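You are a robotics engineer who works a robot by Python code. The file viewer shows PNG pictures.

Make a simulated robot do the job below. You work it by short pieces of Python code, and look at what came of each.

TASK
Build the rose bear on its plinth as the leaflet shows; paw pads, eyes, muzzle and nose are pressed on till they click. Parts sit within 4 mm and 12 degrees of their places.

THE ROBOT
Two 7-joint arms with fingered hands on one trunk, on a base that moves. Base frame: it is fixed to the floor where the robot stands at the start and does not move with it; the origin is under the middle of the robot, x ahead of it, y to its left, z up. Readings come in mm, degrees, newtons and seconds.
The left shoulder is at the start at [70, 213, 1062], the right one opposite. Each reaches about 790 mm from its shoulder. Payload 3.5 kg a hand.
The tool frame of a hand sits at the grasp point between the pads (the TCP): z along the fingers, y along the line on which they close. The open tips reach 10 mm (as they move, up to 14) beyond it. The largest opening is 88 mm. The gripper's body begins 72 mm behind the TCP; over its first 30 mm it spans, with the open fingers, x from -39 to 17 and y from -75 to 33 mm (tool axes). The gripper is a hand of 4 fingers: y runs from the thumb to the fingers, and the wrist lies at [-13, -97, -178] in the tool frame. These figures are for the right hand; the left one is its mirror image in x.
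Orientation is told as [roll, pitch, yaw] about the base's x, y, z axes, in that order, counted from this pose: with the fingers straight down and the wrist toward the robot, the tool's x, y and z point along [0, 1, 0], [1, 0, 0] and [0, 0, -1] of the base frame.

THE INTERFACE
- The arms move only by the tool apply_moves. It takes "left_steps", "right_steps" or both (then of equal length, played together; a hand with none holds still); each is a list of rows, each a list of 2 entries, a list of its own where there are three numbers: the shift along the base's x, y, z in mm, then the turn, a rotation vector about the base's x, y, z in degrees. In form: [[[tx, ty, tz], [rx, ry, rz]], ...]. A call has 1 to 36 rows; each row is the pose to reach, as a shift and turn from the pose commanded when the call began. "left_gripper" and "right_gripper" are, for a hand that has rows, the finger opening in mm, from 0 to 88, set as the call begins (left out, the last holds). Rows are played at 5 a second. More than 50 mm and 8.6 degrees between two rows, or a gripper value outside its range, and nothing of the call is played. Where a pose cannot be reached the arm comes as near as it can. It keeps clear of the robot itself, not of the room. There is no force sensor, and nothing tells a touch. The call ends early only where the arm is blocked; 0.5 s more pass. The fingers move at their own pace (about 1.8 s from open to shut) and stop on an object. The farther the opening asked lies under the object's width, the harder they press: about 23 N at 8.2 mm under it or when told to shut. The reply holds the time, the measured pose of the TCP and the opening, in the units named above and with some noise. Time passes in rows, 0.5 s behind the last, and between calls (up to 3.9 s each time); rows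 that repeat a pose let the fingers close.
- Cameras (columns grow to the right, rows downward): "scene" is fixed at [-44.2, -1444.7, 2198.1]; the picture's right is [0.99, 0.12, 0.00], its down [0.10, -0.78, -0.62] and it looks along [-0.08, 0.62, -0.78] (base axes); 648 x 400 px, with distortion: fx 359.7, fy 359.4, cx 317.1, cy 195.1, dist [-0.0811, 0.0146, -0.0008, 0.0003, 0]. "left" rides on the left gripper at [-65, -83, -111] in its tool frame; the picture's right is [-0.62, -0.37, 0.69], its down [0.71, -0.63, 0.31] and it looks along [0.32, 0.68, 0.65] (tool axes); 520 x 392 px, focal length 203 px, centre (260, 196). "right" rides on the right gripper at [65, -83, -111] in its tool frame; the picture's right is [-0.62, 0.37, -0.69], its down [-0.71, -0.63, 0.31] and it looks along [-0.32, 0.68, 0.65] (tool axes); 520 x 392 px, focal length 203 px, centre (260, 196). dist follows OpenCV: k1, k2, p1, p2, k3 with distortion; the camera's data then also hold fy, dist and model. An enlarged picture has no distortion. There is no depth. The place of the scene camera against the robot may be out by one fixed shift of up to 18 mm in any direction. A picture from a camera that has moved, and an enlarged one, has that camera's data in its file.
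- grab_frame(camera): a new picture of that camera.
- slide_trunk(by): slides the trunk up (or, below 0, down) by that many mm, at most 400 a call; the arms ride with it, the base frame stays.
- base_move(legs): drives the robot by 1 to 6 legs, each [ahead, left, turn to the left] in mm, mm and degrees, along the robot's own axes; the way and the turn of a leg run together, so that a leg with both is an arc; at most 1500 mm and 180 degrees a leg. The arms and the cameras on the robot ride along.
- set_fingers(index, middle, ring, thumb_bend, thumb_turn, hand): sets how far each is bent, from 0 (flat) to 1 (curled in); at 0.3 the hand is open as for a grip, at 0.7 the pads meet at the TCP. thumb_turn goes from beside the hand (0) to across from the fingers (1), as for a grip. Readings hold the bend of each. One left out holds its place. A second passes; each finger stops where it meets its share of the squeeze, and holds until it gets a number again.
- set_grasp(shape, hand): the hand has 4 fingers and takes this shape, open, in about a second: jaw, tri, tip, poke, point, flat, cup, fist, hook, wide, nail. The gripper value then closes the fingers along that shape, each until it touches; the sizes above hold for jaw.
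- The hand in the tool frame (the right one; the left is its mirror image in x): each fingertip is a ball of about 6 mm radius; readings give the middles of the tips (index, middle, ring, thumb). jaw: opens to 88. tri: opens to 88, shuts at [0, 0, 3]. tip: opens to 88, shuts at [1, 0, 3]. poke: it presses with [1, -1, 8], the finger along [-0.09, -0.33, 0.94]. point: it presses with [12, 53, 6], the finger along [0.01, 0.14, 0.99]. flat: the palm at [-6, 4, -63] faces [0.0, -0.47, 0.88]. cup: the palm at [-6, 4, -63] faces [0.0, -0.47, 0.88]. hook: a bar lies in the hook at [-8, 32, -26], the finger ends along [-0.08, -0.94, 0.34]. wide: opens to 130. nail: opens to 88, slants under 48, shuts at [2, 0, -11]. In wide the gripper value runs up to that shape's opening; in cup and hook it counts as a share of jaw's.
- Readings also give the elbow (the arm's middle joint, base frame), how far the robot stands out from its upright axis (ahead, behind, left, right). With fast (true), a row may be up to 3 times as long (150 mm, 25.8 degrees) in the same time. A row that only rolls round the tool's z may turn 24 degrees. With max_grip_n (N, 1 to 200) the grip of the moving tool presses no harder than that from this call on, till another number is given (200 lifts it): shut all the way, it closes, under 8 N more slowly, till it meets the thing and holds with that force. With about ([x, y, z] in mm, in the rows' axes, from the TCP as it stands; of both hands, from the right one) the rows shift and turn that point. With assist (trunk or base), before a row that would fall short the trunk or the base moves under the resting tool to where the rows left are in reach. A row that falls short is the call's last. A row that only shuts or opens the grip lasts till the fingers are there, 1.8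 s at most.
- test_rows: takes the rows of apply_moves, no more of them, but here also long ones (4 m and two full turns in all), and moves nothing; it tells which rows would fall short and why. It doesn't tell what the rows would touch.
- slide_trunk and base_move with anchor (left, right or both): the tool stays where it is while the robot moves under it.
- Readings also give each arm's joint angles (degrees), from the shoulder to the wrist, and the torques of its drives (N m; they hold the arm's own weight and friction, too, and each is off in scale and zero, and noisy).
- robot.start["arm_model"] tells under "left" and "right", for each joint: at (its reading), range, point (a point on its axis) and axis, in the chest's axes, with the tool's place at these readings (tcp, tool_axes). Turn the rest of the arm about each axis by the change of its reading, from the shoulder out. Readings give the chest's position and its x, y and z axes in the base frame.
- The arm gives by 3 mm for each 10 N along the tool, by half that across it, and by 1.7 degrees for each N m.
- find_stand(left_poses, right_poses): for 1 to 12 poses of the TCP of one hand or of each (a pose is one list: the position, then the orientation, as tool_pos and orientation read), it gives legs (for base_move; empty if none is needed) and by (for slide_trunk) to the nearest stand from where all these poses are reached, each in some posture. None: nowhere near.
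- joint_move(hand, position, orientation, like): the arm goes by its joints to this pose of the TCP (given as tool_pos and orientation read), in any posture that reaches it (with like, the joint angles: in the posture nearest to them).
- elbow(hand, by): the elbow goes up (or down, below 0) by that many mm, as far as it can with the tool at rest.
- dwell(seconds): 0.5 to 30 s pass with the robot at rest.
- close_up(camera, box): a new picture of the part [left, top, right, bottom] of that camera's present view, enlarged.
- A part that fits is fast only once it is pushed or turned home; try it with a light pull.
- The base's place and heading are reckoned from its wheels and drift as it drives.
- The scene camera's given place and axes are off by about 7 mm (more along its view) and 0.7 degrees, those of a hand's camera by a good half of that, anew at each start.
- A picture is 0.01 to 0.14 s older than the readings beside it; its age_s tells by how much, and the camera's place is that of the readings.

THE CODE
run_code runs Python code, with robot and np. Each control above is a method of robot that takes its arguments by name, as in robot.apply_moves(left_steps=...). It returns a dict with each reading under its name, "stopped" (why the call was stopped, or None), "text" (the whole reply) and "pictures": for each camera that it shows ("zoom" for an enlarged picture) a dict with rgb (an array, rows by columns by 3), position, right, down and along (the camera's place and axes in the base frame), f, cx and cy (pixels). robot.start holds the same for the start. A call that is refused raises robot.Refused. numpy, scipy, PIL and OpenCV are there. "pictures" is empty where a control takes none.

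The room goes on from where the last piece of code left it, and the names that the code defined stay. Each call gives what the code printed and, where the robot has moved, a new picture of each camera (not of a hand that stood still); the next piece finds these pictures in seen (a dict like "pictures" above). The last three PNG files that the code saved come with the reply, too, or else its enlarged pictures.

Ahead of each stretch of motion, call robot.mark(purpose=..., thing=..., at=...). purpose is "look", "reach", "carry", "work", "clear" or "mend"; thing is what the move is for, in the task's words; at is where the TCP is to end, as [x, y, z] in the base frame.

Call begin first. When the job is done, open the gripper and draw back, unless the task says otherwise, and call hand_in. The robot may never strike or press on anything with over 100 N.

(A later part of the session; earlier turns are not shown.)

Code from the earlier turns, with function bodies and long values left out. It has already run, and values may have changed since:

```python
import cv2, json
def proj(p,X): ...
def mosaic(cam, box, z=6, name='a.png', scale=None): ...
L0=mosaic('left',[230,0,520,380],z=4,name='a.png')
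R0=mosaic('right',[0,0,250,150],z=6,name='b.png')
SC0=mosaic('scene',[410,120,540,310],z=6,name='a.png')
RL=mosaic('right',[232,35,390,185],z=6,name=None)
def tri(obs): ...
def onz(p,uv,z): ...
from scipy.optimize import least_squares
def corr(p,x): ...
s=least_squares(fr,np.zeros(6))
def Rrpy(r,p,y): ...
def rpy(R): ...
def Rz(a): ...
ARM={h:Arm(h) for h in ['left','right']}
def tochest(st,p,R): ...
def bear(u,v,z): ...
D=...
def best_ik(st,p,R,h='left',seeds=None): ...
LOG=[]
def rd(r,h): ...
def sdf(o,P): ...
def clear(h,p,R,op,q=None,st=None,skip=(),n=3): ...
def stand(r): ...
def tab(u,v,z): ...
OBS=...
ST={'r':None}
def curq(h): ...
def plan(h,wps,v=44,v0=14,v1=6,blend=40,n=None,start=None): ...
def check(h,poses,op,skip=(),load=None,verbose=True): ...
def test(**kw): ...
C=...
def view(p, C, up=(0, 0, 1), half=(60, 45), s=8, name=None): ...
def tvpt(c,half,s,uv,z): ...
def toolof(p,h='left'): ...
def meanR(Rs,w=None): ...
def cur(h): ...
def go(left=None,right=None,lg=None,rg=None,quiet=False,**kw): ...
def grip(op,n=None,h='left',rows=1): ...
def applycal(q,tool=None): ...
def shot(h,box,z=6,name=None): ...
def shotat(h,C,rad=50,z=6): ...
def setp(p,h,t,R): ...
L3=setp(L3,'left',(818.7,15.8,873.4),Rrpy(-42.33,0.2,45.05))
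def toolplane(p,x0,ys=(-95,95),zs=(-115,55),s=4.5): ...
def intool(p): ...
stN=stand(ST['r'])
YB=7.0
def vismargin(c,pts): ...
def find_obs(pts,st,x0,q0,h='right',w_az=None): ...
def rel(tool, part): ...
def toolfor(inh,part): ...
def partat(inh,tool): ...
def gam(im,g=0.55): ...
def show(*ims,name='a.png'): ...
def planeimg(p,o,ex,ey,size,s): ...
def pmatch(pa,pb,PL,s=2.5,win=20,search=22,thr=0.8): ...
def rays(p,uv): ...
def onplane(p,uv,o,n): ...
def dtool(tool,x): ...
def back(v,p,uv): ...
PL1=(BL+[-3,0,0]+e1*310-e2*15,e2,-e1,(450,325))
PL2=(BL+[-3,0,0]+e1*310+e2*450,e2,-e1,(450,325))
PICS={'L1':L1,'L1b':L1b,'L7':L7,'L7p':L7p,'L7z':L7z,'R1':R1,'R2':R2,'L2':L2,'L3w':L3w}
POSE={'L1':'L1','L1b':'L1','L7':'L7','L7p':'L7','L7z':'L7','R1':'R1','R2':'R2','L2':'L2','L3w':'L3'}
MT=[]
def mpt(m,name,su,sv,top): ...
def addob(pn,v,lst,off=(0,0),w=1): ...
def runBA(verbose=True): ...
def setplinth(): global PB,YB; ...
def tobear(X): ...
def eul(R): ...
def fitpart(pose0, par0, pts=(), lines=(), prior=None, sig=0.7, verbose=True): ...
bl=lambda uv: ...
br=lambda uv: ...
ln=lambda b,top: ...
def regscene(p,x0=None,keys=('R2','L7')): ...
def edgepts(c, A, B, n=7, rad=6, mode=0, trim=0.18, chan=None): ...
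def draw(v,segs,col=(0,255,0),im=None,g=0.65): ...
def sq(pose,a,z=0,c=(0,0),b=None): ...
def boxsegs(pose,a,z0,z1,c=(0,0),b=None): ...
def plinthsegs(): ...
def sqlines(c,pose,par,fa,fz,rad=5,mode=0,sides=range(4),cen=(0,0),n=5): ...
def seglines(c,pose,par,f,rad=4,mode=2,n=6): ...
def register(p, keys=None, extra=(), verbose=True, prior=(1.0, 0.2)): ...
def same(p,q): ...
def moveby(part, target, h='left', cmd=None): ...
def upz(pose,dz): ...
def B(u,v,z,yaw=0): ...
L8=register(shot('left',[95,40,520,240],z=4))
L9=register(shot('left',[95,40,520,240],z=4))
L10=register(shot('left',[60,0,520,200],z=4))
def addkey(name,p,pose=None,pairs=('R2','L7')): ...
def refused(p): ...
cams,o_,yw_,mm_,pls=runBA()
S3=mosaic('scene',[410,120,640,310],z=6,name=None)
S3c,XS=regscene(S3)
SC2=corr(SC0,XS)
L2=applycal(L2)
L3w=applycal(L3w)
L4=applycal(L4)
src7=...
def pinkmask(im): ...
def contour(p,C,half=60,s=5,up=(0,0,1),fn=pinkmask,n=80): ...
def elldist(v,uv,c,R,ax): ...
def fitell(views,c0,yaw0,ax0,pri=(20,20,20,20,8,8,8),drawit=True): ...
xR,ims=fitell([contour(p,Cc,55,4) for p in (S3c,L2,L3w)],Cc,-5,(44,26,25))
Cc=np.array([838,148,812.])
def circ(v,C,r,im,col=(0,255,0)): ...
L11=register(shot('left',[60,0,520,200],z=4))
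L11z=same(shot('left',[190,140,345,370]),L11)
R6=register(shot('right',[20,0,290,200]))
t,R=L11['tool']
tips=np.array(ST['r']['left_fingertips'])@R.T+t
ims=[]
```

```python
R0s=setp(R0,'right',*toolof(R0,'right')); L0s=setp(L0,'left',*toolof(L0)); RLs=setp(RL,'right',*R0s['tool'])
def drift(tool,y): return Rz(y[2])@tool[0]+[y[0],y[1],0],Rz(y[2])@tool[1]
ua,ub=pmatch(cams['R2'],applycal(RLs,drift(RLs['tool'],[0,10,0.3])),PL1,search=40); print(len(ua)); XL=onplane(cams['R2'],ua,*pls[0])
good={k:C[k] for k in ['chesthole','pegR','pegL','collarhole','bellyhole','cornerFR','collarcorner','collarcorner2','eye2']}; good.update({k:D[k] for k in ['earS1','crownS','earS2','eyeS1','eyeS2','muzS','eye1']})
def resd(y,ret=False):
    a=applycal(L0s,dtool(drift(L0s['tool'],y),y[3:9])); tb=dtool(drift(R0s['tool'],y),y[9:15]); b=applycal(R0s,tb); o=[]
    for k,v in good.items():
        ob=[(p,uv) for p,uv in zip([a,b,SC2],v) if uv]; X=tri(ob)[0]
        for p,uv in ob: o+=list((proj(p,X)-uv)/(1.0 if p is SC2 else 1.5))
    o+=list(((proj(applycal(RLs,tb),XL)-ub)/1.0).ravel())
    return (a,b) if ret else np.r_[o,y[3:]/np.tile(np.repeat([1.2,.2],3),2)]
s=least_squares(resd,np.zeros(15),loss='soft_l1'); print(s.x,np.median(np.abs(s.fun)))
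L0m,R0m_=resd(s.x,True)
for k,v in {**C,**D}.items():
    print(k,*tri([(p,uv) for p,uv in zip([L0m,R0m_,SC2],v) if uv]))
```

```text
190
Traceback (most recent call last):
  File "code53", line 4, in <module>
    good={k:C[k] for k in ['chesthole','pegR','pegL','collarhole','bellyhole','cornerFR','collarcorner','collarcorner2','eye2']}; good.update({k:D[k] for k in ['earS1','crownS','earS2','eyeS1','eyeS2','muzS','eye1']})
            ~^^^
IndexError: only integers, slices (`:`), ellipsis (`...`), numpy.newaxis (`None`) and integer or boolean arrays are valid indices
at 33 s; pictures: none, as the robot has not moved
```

```python
CC={'chesthole':[(539,494),(887,97),(428,291)],'pegR':[(681,360),(1042,338),(442,367)],'pegL':[(443,660),None,(393,249)],
'collarhole':[(785,124),(1293,563),(527,475)],'bellyhole':[(231,560),None,(537,213)],'cornerFR':[(541,60),(1490,548),None],
'crown':[(913,478),(781,313),(320,333)],'eye2':[(1056,910),(108,140),(183,275)],'legR':[(428,285),(1272,290),(638,394)],'collarcorner':[(708,170),(1280,511),(542,458)],'collarcorner2':[(775,82),(1342,583),(556,493)]}
good={k:CC[k] for k in ['chesthole','pegR','pegL','collarhole','bellyhole','cornerFR','collarcorner','collarcorner2','eye2']}; good.update({k:D[k] for k in ['earS1','crownS','earS2','eyeS1','eyeS2','muzS','eye1']})
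s=least_squares(resd,np.zeros(15),loss='soft_l1'); print(s.x,np.median(np.abs(s.fun)))
L0m,R0m_=resd(s.x,True); PT={}
for k,v in {**CC,**D}.items():
    PT[k],e=tri([(p,uv) for p,uv in zip([L0m,R0m_,SC2],v) if uv]); print(k,PT[k].round(1),e)
```

```text
Traceback (most recent call last):
  File "code54", line 5, in <module>
    s=least_squares(resd,np.zeros(15),loss='soft_l1'); print(s.x,np.median(np.abs(s.fun)))
                    ^^^^
NameError: name 'resd' is not defined
at 33 s; pictures: none, as the robot has not moved
```

```python
def resd(y,ret=False):
    a=applycal(L0s,dtool(drift(L0s['tool'],y),y[3:9])); tb=dtool(drift(R0s['tool'],y),y[9:15]); b=applycal(R0s,tb); o=[]
    for k,v in good.items():
        ob=[(p,uv) for p,uv in zip([a,b,SC2],v) if uv]; X=tri(ob)[0]
        for p,uv in ob: o+=list((proj(p,X)-uv)/(1.0 if p is SC2 else 1.5))
    o+=list(((proj(applycal(RLs,tb),XL)-ub)/1.0).ravel())
    return (a,b) if ret else np.r_[o,y[3:]/np.tile(np.repeat([1.2,.2],3),2)]
s=least_squares(resd,np.zeros(15),loss='soft_l1'); print(s.x,np.median(np.abs(s.fun)))
L0m,R0m_=resd(s.x,True); PT={}
for k,v in {**CC,**D}.items():
    PT[k],e=tri([(p,uv) for p,uv in zip([L0m,R0m_,SC2],v) if uv]); print(k,PT[k].round(1),e)
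```

```text
[-5.7  -2.45  0.79 -0.48  0.01  0.12 -0.01  0.26 -0.02  0.48 -0.01 -2.59 -0.05 -0.13 -0.09] 0.07250395965937173
chesthole [698.4 -87.5 838.6] [0.6 0.3 0.4]
pegR [ 707.  -160.7  819.8] [0.5 0.3 0.7]
pegL [687.6 -14.7 816.7] [0.8 0.8]
collarhole [ 765.8 -264.5  806.2] [0.2 0.1 0.1]
bellyhole [811.   17.6 849. ] [0. 0.]
cornerFR [ 960.2 -300.2  784.9] [1.7 1.7]
crown [ 599.  -145.2  831.6] [0.9 0.7 1.3]
eye2 [490.9 -68.5 808.9] [0.1 0.4 0.4]
legR [ 880.6 -158.6  809.9] [0.8 1.8 1.2]
collarcorner [ 782.7 -243.1  805.4] [0.6 0.4 0.3]
collarcorner2 [ 786.8 -281.3  806.1] [0.2 0.2 0.2]
earS1 [ 587.1 -269.7  864.3] [1.2 1.2]
crownS [ 627.4 -280.8  877.5] [0.3 0.3]
earS2 [ 666.1 -293.1  865.4] [0.1 0.1]
eyeS1 [ 599.2 -309.8  848.8] [1. 1.]
eyeS2 [ 638.4 -321.4  845.5] [0.6 0.6]
muzS [ 618.9 -316.1  815.9] [0.2 0.2]
legL [830.5 149.3 807. ] [1.8 1.8]
arm1 [681.3 155.5 803.9] [1.1 1.1]
arm2 [654.1  37.2 800.5] [6. 6.]
tail [527.6  13.4 803.7] [1.1 1.1]
pad1 [464.7 136.3 809.8] [0.2 0.2]
pad2 [473.2  68.7 808.8] [0.2 0.2]
eye1 [483.6  -8.9 806.3] [0. 0.]
ear1 [563.4 145.8 837.7] [0. 0.]
ear2 [574.3  72.3 833.7] [0.3 0.3]
heartV [580.7 -37.  871.5] [2.5 2.5]
head [ 633.1 -275.5  823.4] [0.1 0.1]
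at 33 s; pictures: none, as the robot has not moved
```

```python
ZB=785.5
def seto(k,c,**kw):
    o=list(OBS[k]); o[1]=np.array(c,float); OBS[k]=tuple(o)
# table and wall from the registered scene picture
print('table front',[(Rz(YB).T@onz(SC2,uv,780)).round(1) for uv in [(150,545),(298,1120)]],'back',[(Rz(YB).T@onz(SC2,uv,780)).round(1) for uv in [(556,94),(731,452)]],'board',[(Rz(YB).T@onz(SC2,uv,ZB)).round(1) for uv in [(178,541),(64,94),(550,100)]])
print('back edge L2',[(Rz(YB).T@onz(L2,uv,780)).round(1) for uv in [(282,73),(1549,293)]],'board edge',[(Rz(YB).T@onz(L2,uv,ZB)).round(1) for uv in [(318,105),(1549,326)]])
Cc=np.array([833,149,807.])
xL,ims=fitell([contour(S3c,Cc,55,4),contour(L0m,Cc,55,4)][:1],Cc,18,xR[4:],pri=(20,20,1,20,.5,.5,.5))
xT,ims2=fitell([contour(p,np.array([527.6,13.4,803]),30,7) for p in (S3c,L0m)],[527.6,13.4,803],0,(19,19,19),pri=(20,20,20,1,5,5,5))
show(*ims,*ims2)
OBS.update({'table':('box',tab(398+270,-700,380),(270,905,400),YB),'board':('box',(683,-52,ZB-3),(247,280,3),YB),'wall':('box',tab(926+50,-600,1000),(50,1500,1000),YB),'press':('box',bear(30,-420,10),(190,285,25),YB),'presspin':('cyl',bear(-75,-185,0),6,780,862),
'chest':('ell',(698.4,-87.5,790),(45,45,55),0),'bar':('box',(698,-87.5,804),(8,84,16),8),'legL':('ell',xL[:3],(44,26,26),xL[3]),'legR':('ell',xR[:3],(44,26,26),xR[3]),
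'arm1':('ell',(681,155,803),(42,20,19),65),'arm2':('ell',(652,37,803),(42,20,19),6),'tail':('ell',xT[:3],(19,19,19),0),'pad1':('cyl',(465,136),16,ZB,811),'pad2':('cyl',(473,69),16,ZB,811),
'eye1':('cyl',(483.6,-9),8,ZB,809),'eye2':('cyl',(491,-68.5),8,ZB,809),'muzzle':('cyl',(505,-145),22,ZB,818),'nose':('cyl',(510,-226),10,ZB,811),'ear1':('box',(563,145,820),(11,19,36),8),'ear2':('box',(574,72,820),(11,19,36),8),
'heart':('box',(583,-37,833),(8,26,48),8),'crown':('cyl',(599,-145),13,ZB,834),'head':('ell',(628,-279,826),(55,55,50),0),'collar':('box',(750,-266,797),(40,34,11),8),'leaflet':('box',PL1[0]+PL1[1]*450+PL1[2]*160,(450,152,3),np.c_[PL1[1],PL1[2],np.cross(PL1[1],PL1[2])])})
stN=stand(ST['r'])
for nm,x,v in [('legR',xR,-1),('legL',xL,1)]:
  for ro,pi in [(-8,0),(-15,0),(-15,-15),(-22,0)]:
    Rk=Rrpy(ro,pi,x[3]+90); pk=x[:3]+[0,0,2]-Rk@[6,0,0]; inh=rel((pk,Rk),(x[:3],Rz(x[3])))
    tp=toolfor(inh,B(mm_[3],v*mm_[4],21.5,180))
    print(nm,ro,pi,'pick',clear('left',pk,Rk,70,skip=[nm]),[int(best_ik(stN[:3]+(z,),pk,Rk)[0]) for z in (1197,1120,1050)],'place',clear('left',*tp,62,skip=['pegL' if v>0 else 'pegR']),[int(best_ik(stN[:3]+(z,),*tp)[0]) for z in (1197,1120,1050)])
```

```text
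table front [array([ 391. , -421.3,  780. ]), array([ 387., -915.,  780.])] back [array([937. , 147.3, 780. ]), array([ 932.5, -320.4,  780. ])] board [array([ 413.5, -421.1,  785.5]), array([424.1, 137.7, 785.5]), array([923.1, 132. , 785.5])]
back edge L2 [array([936.7,  44.7, 780. ]), array([ 930. , -354.6,  780. ])] board edge [array([921. ,  21.2, 785.5]), array([ 915.5, -347. ,  785.5])]
ell c [832.89 153.35 806.99] yaw 16.8 ax [43.02 25.65 26.91] med res 0.79
Traceback (most recent call last):
  File "code56", line 9, in <module>
    xT,ims2=fitell([contour(p,np.array([527.6,13.4,803]),30,7) for p in (S3c,L0m)],[527.6,13.4,803],0,(19,19,19),pri=(20,20,20,1,5,5,5))
                    ~~~~~~~^^^^^^^^^^^^^^^^^^^^^^^^^^^^^^^^^^^
ValueError: max() iterable argument is empty
at 33 s; pictures: none, as the robot has not moved
```

```python
xT,ims2=fitell([contour(p,np.array([527.6,13.4,803]),30,7) for p in (SC2,L0m)],[527.6,13.4,803],0,(19,19,19),pri=(20,20,20,1,5,5,5))
show(*ims,*ims2)
OBS.update({'table':('box',tab(389+272,-700,380),(272,905,400),YB),'board':('box',(683,-52,ZB-3),(250,280,3),YB),'wall':('box',tab(932+50,-600,1000),(50,1500,1000),YB),'press':('box',bear(30,-420,10),(190,285,25),YB),'presspin':('cyl',bear(-75,-185,0),6,780,862),
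'chest':('ell',(698.4,-87.5,790),(45,45,55),0),'bar':('box',(698,-87.5,804),(8,84,16),8),'legL':('ell',xL[:3],(44,26,26),xL[3]),'legR':('ell',xR[:3],(44,26,26),xR[3]),
'arm1':('ell',(681,155,803),(42,20,19),65),'arm2':('ell',(652,37,803),(42,20,19),6),'tail':('ell',xT[:3],(19,19,19),0),'pad1':('cyl',(465,136),16,ZB,811),'pad2':('cyl',(473,69),16,ZB,811),
'eye1':('cyl',(483.6,-9),8,ZB,809),'eye2':('cyl',(491,-68.5),8,ZB,809),'muzzle':('cyl',(505,-145),22,ZB,818),'nose':('cyl',(510,-226),10,ZB,811),'ear1':('box',(563,145,820),(11,19,36),8),'ear2':('box',(574,72,820),(11,19,36),8),
'heart':('box',(583,-37,833),(8,26,48),8),'crown':('cyl',(599,-145),13,ZB,834),'head':('ell',(628,-279,826),(55,55,50),0),'collar':('box',(750,-266,797),(40,34,11),8),'leaflet':('box',PL1[0]+PL1[1]*450+PL1[2]*160,(450,152,3),np.c_[PL1[1],PL1[2],np.cross(PL1[1],PL1[2])])})
stN=stand(ST['r'])
for nm,x,v in [('legR',xR,-1),('legL',xL,1)]:
  for ro,pi in [(-8,0),(-15,0),(-15,-15),(-22,0)]:
    Rk=Rrpy(ro,pi,x[3]+90); pk=x[:3]+[0,0,2]-Rk@[6,0,0]; inh=rel((pk,Rk),(x[:3],Rz(x[3])))
    tp=toolfor(inh,B(mm_[3],v*mm_[4],21.5,180))
    print(nm,ro,pi,'pick',clear('left',pk,Rk,70,skip=[nm]),[int(best_ik(stN[:3]+(z,),pk,Rk)[0]) for z in (1197,1120,1050)],'place',clear('left',*tp,62,skip=['pegL' if v>0 else 'pegR']),[int(best_ik(stN[:3]+(z,),*tp)[0]) for z in (1197,1120,1050)])
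```

```text
ell c [527.87  13.82 803.06] yaw -0.0 ax [19.6  19.   17.78] med res 0.51
legR -8 0 pick [(12.6, 'board', 12), (17.2, 'wall', 27), (18.1, 'table', 12)] [26, 30, 27] place [(5.6, 'hsock', 18), (11.4, 'post', 25), (12.7, 'plinth', 12)] [29, 32, 34]
legR -15 0 pick [(10.7, 'board', 12), (16.2, 'table', 12), (31.9, 'wall', 27)] [35, 30, 27] place [(-3.9, 'post', 25), (5.8, 'hsock', 18), (10.7, 'plinth', 12)] [30, 34, 36]
legR -15 -15 pick [(0.0, 'leaflet', 26), (6.0, 'board', 18), (11.5, 'table', 18)] [25, 26, 24] place [(1.6, 'hsock', 19), (7.1, 'plinth', 18), (13.4, 'post', 24)] [36, 40, 43]
legR -22 0 pick [(8.8, 'board', 12), (14.3, 'table', 12), (47.3, 'wall', 27)] [35, 30, 27] place [(-17.8, 'post', 25), (5.9, 'hsock', 18), (8.8, 'plinth', 12)] [32, 36, 38]
legL -8 0 pick [(-1.1, 'wall', 27), (12.6, 'board', 12), (18.1, 'table', 12)] [-1, -1, 17] place [(-5.9, 'hsock', 12), (5.6, 'belly', 14), (12.7, 'plinth', 12)] [41, 45, 41]
legL -15 0 pick [(10.7, 'board', 12), (13.7, 'wall', 27), (16.2, 'table', 12)] [-1, 18, 25] place [(-5.9, 'hsock', 12), (2.3, 'belly', 14), (10.7, 'plinth', 12)] [44, 48, 44]
legL -15 -15 pick [(6.0, 'board', 18), (9.1, 'wall', 27), (11.5, 'table', 18)] [-1, 18, 22] place [(-0.9, 'hsock', 12), (6.5, 'belly', 14), (7.1, 'plinth', 18)] [49, 43, 37]
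legL -22 0 pick [(8.8, 'board', 12), (14.3, 'table', 12), (29.1, 'wall', 27)] [18, 30, 32] place [(-5.9, 'hsock', 12), (-0.6, 'belly', 14), (8.8, 'plinth', 12)] [46, 50, 48]
at 33 s; pictures: a.png
```

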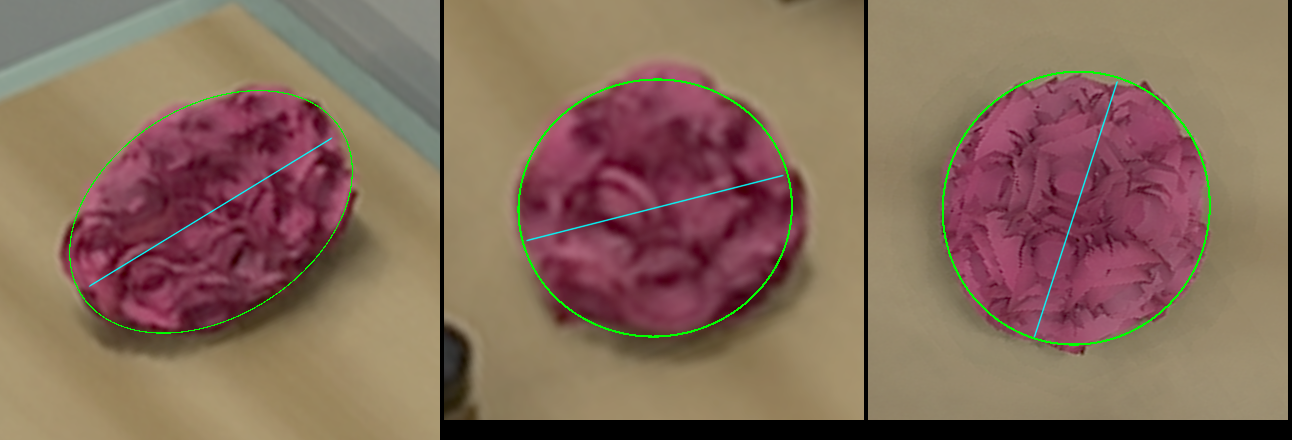

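```python
Rk=Rrpy(-9,0,xR[3]+90); pk=xR[:3]+[0,0,2]-Rk@[6,0,0]
c0=cur('left')
pl=plan('left',[upz(c0,95),(np.array([700,-520,990.]),Rrpy(-30,-5,35)),(np.array([830,-260,930.]),Rrpy(-18,0,75)),(pk+[0,0,62],Rk)],blend=70,v0=10)
check('left',pl,125)
inh=rel((pk,Rk),(xR[:3],Rz(xR[3]))); tp=toolfor(inh,B(mm_[3],-mm_[4],21.5,180))
pl2=plan('left',[(pk+[-15,0,110],Rk),(np.array([720,-380,980.]),Rrpy(-12,0,20)),(bear(-100,20,215),Rrpy(-9,0,-20)),upz(tp,130),tp],blend=70,start=(pk,Rk))
test(left=pl+[(pk,Rk)]+pl2)
robot.mark(purpose='reach',thing='right leg of the bear',at=pk.round().tolist())
if test(left=pl): r=go(left=pl)
```

```text
left 20 rows; margin 11 err 0.1 q [98, 34, -12, 49, 39, -37, 73] | clear [('belly', 10.0, 0, 18), ('leaflet', 14.0, 15, 27), ('wall', 19.2, 19, 27), ('post', 29.2, 4, 18), ('hsock', 32.8, 0, 18), ('plinth', 37.3, 0, 12)]
test: every row is in reach
test: every row is in reach
t 38.0 left [ 893.  -157.6  872.1] [-9.1, 0.3, 87.2] err [ 2.03 -1.58  0.17] [-0.3  -0.09 -0.35] open 124.1 q [98, 38, 0, 45, 52, -31, 61] chest 1196.5
at 38 s; pictures: scene, left
```

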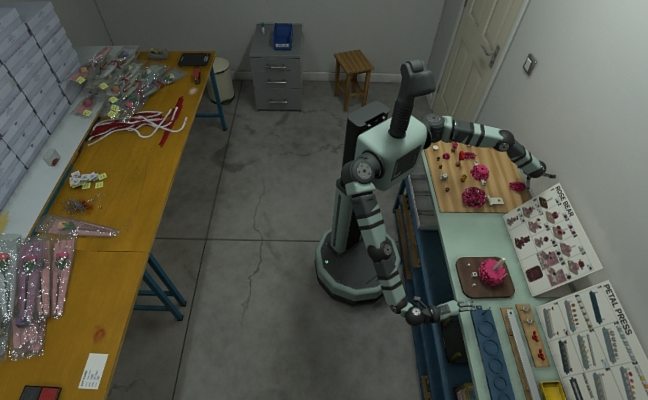

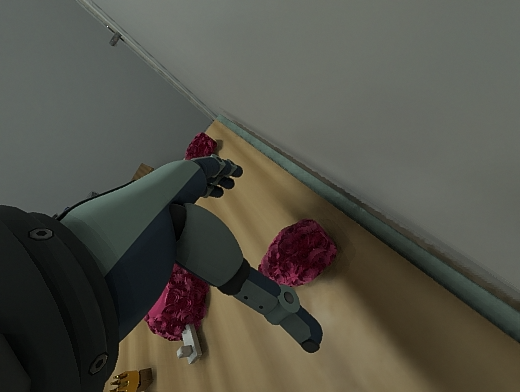

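```python
L12=shot('left',[240,200,355,305]); L12b=shot('left',[160,110,250,180])
Cc=xR[:3]
vw=[contour(p,Cc,55,4) for p in (S3c,L2)]+[contour(L12,Cc,55,6)]
xR2,ims=fitell(vw,Cc,xR[3],xR[4:])
xR3,ims3=fitell(vw[2:],xR2[:3],xR2[3],xR2[4:],pri=(20,20,.3,20,.5,.5,.5))
show(*ims,gam(view(L12b,xL[:3],half=(55,55),s=4)['rgb']))
```

```text
ell c [ 883.95 -155.55  807.39] yaw -3.4 ax [41.81 25.98 27.7 ] med res 0.83
ell c [ 884.41 -155.    807.4 ] yaw -6.4 ax [41.71 26.17 27.73] med res 0.84
too large (660, 1996, 3) scaled by 0.9769539078156313
at 38 s; pictures: a.png
```

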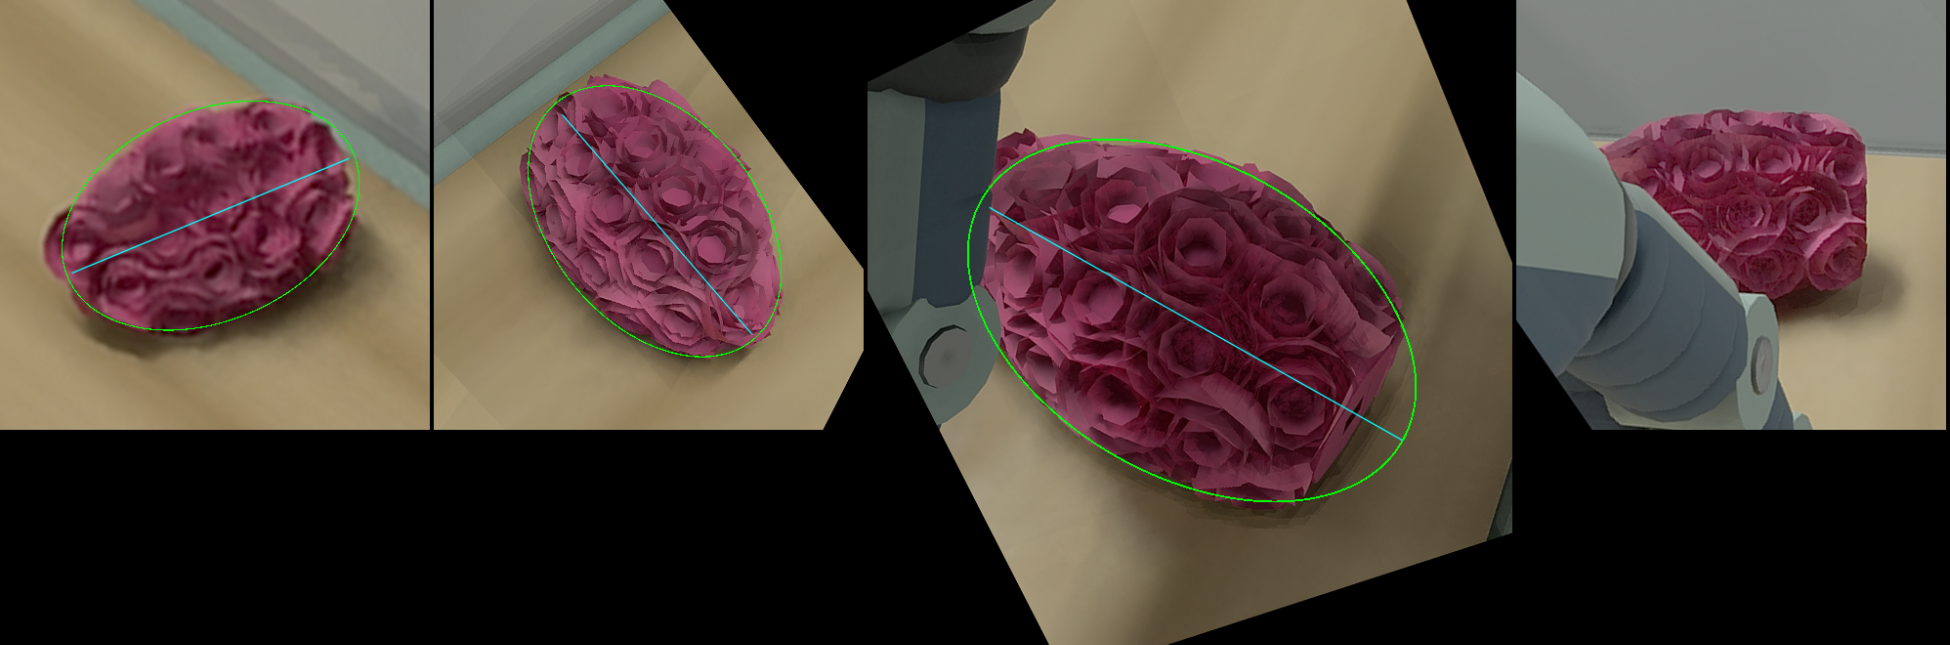

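```python
def comp(pose,p,w=1.0):
    # command that should bring the true tool to 'pose', given the error seen in picture p
    return pose[0]-w*(p['tool'][0]-p['cmd'][0]),pose[1]
legc=np.array([884.3,-155.3,807.5]); lyaw=-4.0
Rk=Rrpy(-9,0,lyaw+90); pk=legc+[0,0,2]-Rk@[6,0,0]
print(L12['tool'][0]-L12['cmd'][0])
pl=plan('left',[upz(comp((pk,Rk),L12),35),comp((pk,Rk),L12)],v=14,v0=8,v1=4)
check('left',pl,74,skip=['legR'])
r=go(left=pl,lg=74)
L13=shot('left',[195,170,345,300])
r=grip(0,12,rows=4)
L14=shot('left',[195,170,345,300])
show(view(L13,legc,half=(50,45),s=8),view(L14,legc,half=(50,45),s=8))
```

```text
[ 1.43 -1.13  0.32]
left 6 rows; margin 34 err 0.0 q [84, 35, -3, 38, 40, -36, 71] | clear [('board', 12.6, 5, 12), ('table', 18.1, 5, 12), ('wall', 20.5, 0, 27), ('leaflet', 36.5, 5, 26)]
t 39.8 left [ 889.8 -155.2  810.5] [-8.8, 0.1, 85.9] err [ 1.02 -0.62  0.38] [-0.09  0.21 -0.1 ] open 74.4 q [84, 37, 3, 36, 45, -33, 66] chest 1196.5
t 41.8 open 44.1 tips [[-4.9, 24.1, 3.3], [9.8, 24.9, 2.8], [23.8, 22.7, -0.4], [-0.7, -32.3, 2.5]]
at 42 s; pictures: scene, left, a.png
```

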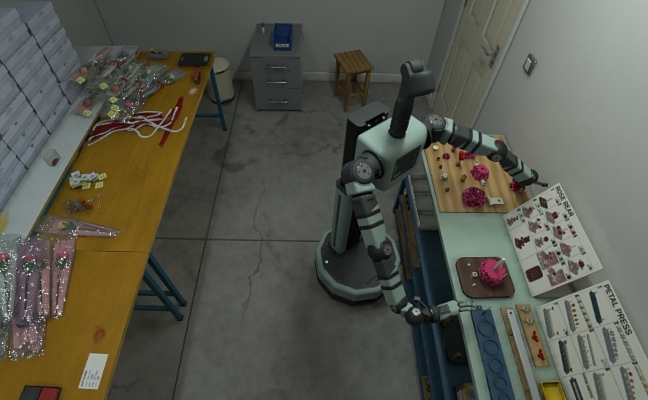

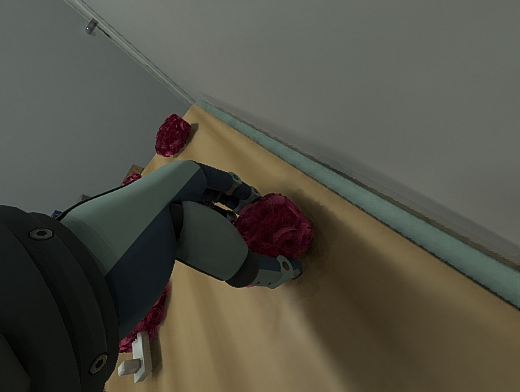

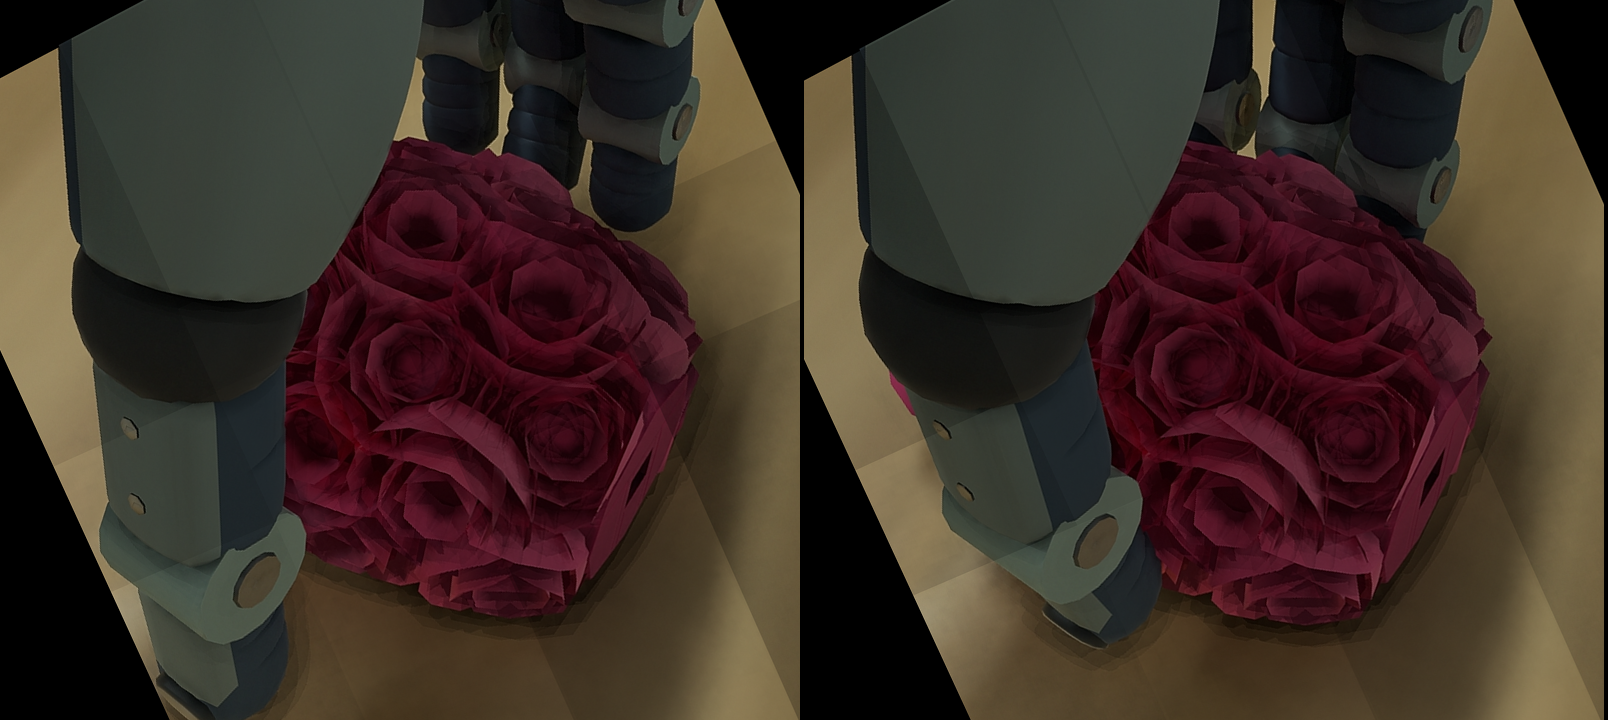

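```python
def safe(h,poses,op,skip=(),load=None,minc=3):
    q=curq(h); st=stand(ST['r']); worst={}
    for i,(p,R) in enumerate(poses):
        q,e,m=ARM[h].ik(*tochest(st,p,R),q,it=14,null=0.3)
        for d,k,j in clear(h,p,R,op,q,st,skip,n=4):
            if k not in worst or d<worst[k][0]: worst[k]=(d,i,j)
        if load is not None and i>1:
            Lp=np.array(load,float); Pw=Lp[:,:3]@R.T+p
            for k,o in OBS.items():
                if k in skip: continue
                d=round(float((sdf(o,Pw)-Lp[:,3]).min()),1)
                if 'L:'+k not in worst or d<worst['L:'+k][0]: worst['L:'+k]=(d,i,0)
    w=sorted(worst.items(),key=lambda t:t[1][0])[:5]; print(h,len(poses),'rows, clear',[(k,)+v for k,v in w])
    return test(**{h:poses}) and w[0][1][0]>=minc
INH=rel(L14['tool'],(legc+Rk@[0,-3,0]+Rz(lyaw)@[3,0,0]+[0,0,ZB-legc[2]],Rz(lyaw)))   # origin: hole mouth in the underside
load=[(*(INH[0]+INH[1]@[a,0,22]),b) for a,b in [(0,27),(22,22),(-28,20)]]
c0=cur('left'); s1=toolfor(INH,B(-100,-5,180,180+75))
pl=plan('left',[upz(c0,30),(c0[0]+[-45,10,110],Rrpy(-14,0,82)),(np.array([720,-380,985.]),Rrpy(-12,0,35)),s1],blend=70,v0=8)
robot.mark(purpose='carry',thing='right leg of the bear',at=toolfor(INH,B(mm_[3],-mm_[4],0,180))[0].round().tolist())
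if safe('left',pl,46,skip=['legR'],load=load,minc=10):
    r=go(left=pl); print(r['left_fingertips'])
    L15=register(shot('left',[60,0,520,392],z=3)); L15z=same(shot('left',[225,180,325,270]),L15); R7=register(shot('right',[20,0,290,200]))
    lp=partat(INH,L15['tool']); vA=view(R7,lp[0]+[0,0,12],half=(52,36),s=10); vB=view(L15z,lp[0]+lp[1]@[25,0,22],half=(30,36),s=10)
    show(draw(vA,sq(lp,8.5),g=0.5),gam(vB['rgb']))
```

```text
left 21 rows, clear [('board', 20.5, 0, 12), ('wall', 23.6, 0, 27), ('table', 26.0, 0, 12), ('leaflet', 37.8, 0, 26), ('L:wall', 47.4, 2, 0)]
test: every row is in reach
t 47.1 left [ 551.5 -707.2 1001.7] [-9.1, 0.2, -7.5] err [0.19 0.09 0.89] [-0.26  0.12 -0.23] open 44.0 q [130, -11, 39, 90, 53, -7, 45] chest 1196.6
[[-4.9, 24.1, 3.3], [9.8, 24.9, 2.8], [23.2, 23.0, 0.0], [0.5, -32.0, 3.0]]
reg left 371 d [ 0.55 -0.04 -0.04 -0.06  0.07 -0.07] rms 0.05 true-cmd [0.73 0.36 0.37] [-0.27  0.17 -0.27]
reg right 459 d [ 0.04 -0.43 -0.04 -0.04  0.04  0.05] rms 0.03 true-cmd [ 0.2   0.88 -1.87] [ 0.32 -0.28  0.04]
at 47 s; pictures: scene, left, a.png
```

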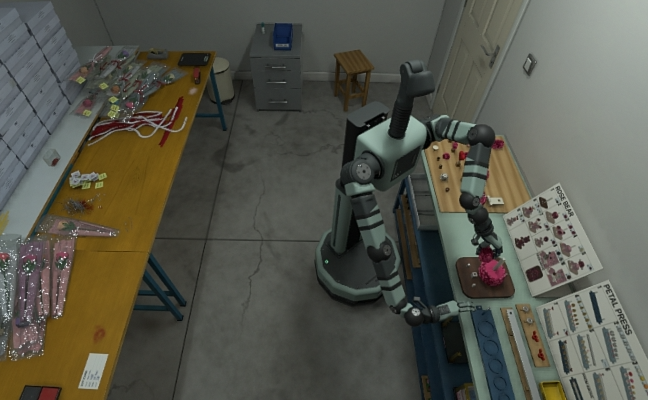

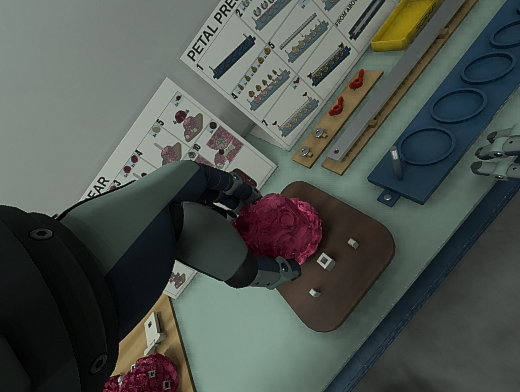

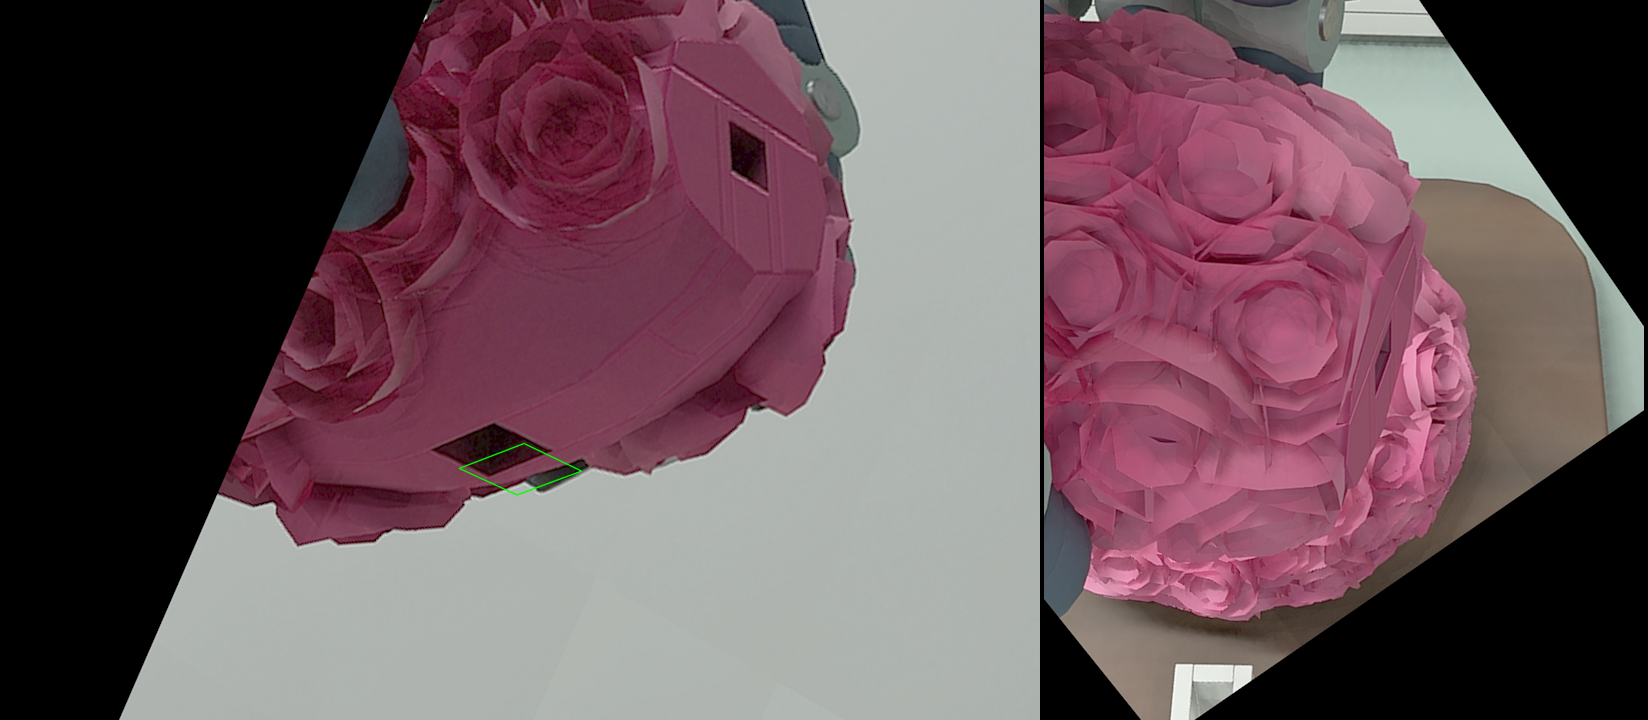

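```python
def P_(v,p,uv,off=(0,0)): return back(v,p,np.array(uv,float)-off)[0]
def quadlines(c,pose,par,fq,rad=4,mode=0,sides=range(4),n=4):
    out=[]
    for i in sides:
        f=lambda p,i=i:(np.array(fq(p)[i],float),np.array(fq(p)[(i+1)%4],float)); A,B_=f(par)
        out+=[(c,f,uv) for uv in edgepts(c,pose[0]+pose[1]@A,pose[0]+pose[1]@B_,n=n,rad=rad,mode=mode)]
    return out
def quadsegs(pose,Q): P=[pose[0]+pose[1]@np.array(q,float) for q in Q]; return [(P[i],P[(i+1)%len(P)]) for i in range(len(P))]
legU=lambda p:[(i*p[0]/2,j*p[0]/2,0) for i,j in [(1,1),(1,-1),(-1,-1),(-1,1)]]
legF=lambda p:[(p[2],j*p[1]/2,p[3]+k*p[1]/2) for j,k in [(-1,1),(1,1),(1,-1),(-1,-1)]]
def qp(c,v,fq,uvs,off=(0,0)): return [(c,(lambda p,i=i:fq(p)[i]),P_(v,c,uv,off)) for i,uv in enumerate(uvs) if uv is not None]
pts=qp(R7,vA,legU,[(553,454),(493,423),(434,449),(490,477)])+qp(R7,vA,legF,[(730,121),(766,143),(769,193),(731,172)])+qp(L15z,vB,legF,[(1379,355),(1391,321),(1389,362),(1374,399)],(1044,0))
lp1,lpar=fitpart(lp,[8.6,5,36,22],pts,prior=[10,10,10,5,5,5,1,1,8,8])
S4=corr(mosaic('scene',[460,215,520,275],z=6,name=None),XS)
vC=view(S4,lp1[0]+lp1[1]@[lpar[2],0,lpar[3]],half=(20,20),s=12)
vA2=view(R7,lp1[0]+lp1[1]@[18,0,12],half=(30,22),s=15); vB2=view(L15z,lp1[0]+lp1[1]@[lpar[2],0,lpar[3]],half=(10,16),s=20)
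segs=quadsegs(lp1,legU(lpar))+quadsegs(lp1,legF(lpar))
show(draw(vA2,segs,g=.5),draw(vB2,segs[4:]),draw(vC,segs[4:]))
```

```text
bear [-99.56  -1.93 182.82] eul [  -5.29   -1.66 -106.71] par [ 8.22  5.58 32.38 20.68] 
 sd [0.64 0.45 0.37 0.91 1.06 0.72 0.12 0.1  0.58 0.62] res [-0.5 -1.   1.   0.2  0.4 -0.4 -1.   1.4 -0.8 -0.8 -2.5  0.7 -1.8 -1.7  0.6 -2.5  3.3  4.4  0.6 -2.3 -2.1 -4.8 -0.  -2. ]
at 47 s; pictures: a.png
```

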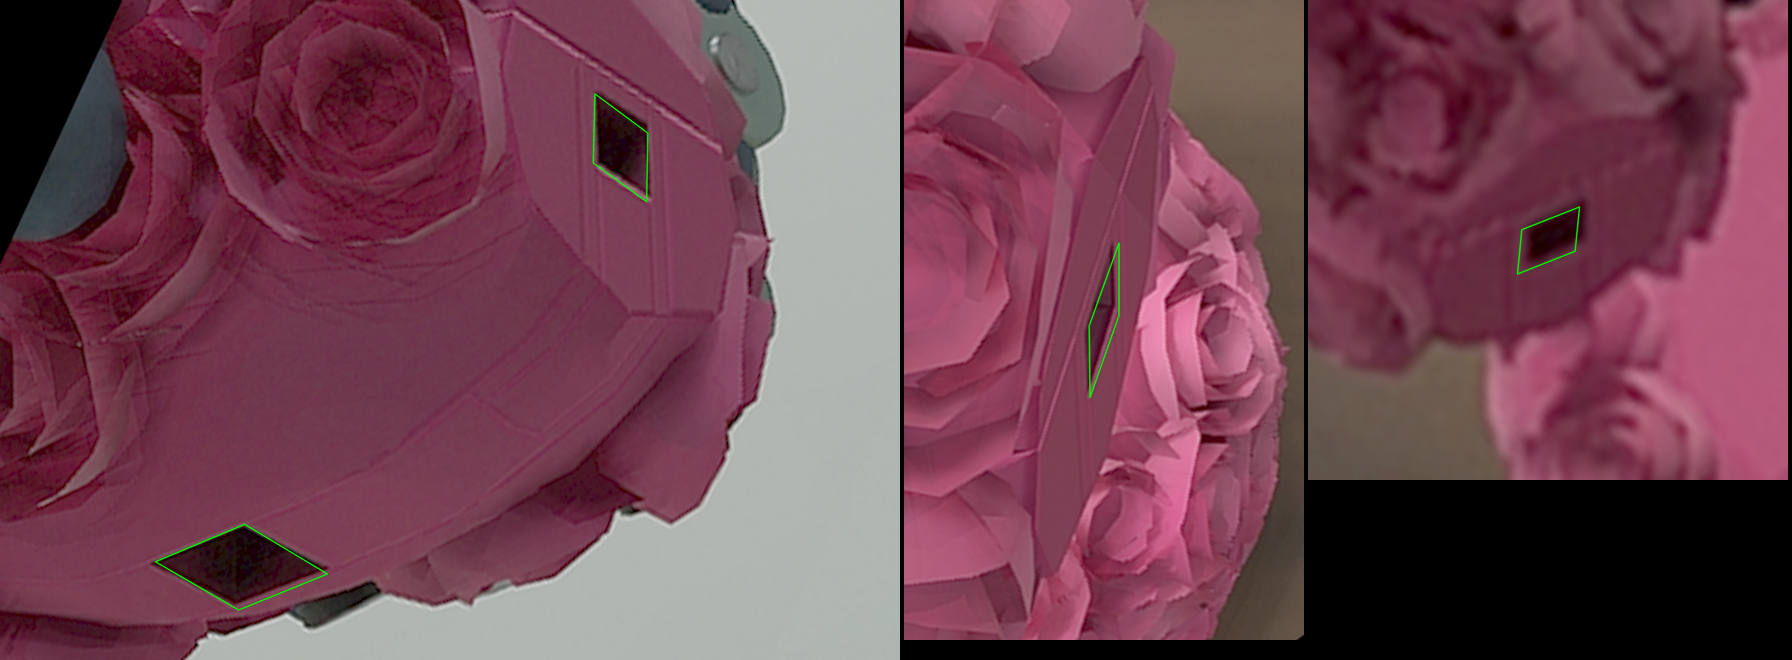

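```python
INH=rel(L15['tool'],lp1)
tgt=lambda z:B(mm_[3],-mm_[4],z,180)
hov=moveby(lp1,tgt(30)); print(rpy(hov[1]),clear('left',*moveby(lp1,tgt(0)),46,skip=['pegR','legR'],n=4),clear('left',*moveby(lp1,tgt(0)),60,skip=['pegR','legR'],n=4))
c0=cur('left')
pl=plan('left',[(hov[0]+Rz(YB)@[-12,0,75],hov[1]),hov],blend=50,v0=12,v1=4)
load=[(*(INH[0]+INH[1]@[a,0,22]),b) for a,b in [(0,27),(20,22),(-28,18)]]
if safe('left',pl,46,skip=['legR'],load=load,minc=0):
    r=go(left=pl); print(r['left_fingertips'])
    L16=shot('left',[100,0,520,392],z=4); R8=register(shot('right',[20,0,290,200])); L16=register(L16)
    lp=partat(INH,L16['tool']); print(tobear(lp[0]),eul(lp[1]))
    segs=quadsegs(lp,legU(lpar))+quadsegs(lp,legF(lpar))
    vA3=view(R8,lp[0]+lp[1]@[15,0,8],half=(35,35),s=13); vB3=view(L16,lp[0]+lp[1]@[0,-20,0],half=(80,70),s=6)
    show(draw(vA3,segs+plinthsegs(),g=.5),draw(vB3,segs+plinthsegs()))
```

```text
[ -7.32  -5.22 -80.55] [(7.6, 'hsock', 19), (10.5, 'plinth', 18), (18.4, 'post', 25), (27.0, 'table', 18)] [(6.0, 'hsock', 19), (9.9, 'plinth', 18), (18.4, 'post', 25), (26.3, 'table', 18)]
left 15 rows, clear [('L:pegR', 2.6, 14, 0), ('L:belly', 4.4, 14, 0), ('L:hsock', 21.1, 14, 0), ('post', 22.4, 14, 25), ('hsock', 24.2, 14, 18)]
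test: every row is in reach
t 51.1 left [ 563.4 -745.8  847.2] [-7.5, -4.8, -80.6] err [-0.79 -0.54 -0.89] [ 0.39  0.24 -0.06] open 43.6 q [104, 1, 19, 74, -11, 1, -33] chest 1196.6
[[-4.9, 24.1, 3.3], [9.8, 24.9, 2.8], [23.2, 23.0, 0.0], [1.3, -32.2, 3.1]]
reg right 299 d [ 0.15 -0.39 -0.07 -0.02  0.06  0.09] rms 0.04 true-cmd [ 0.41  0.84 -1.97] [ 0.31 -0.27  0.04]
no matches
[-84.61 -44.8   29.31] [  -0.17    0.15 -179.78]
at 51 s; pictures: scene, left, a.png
```

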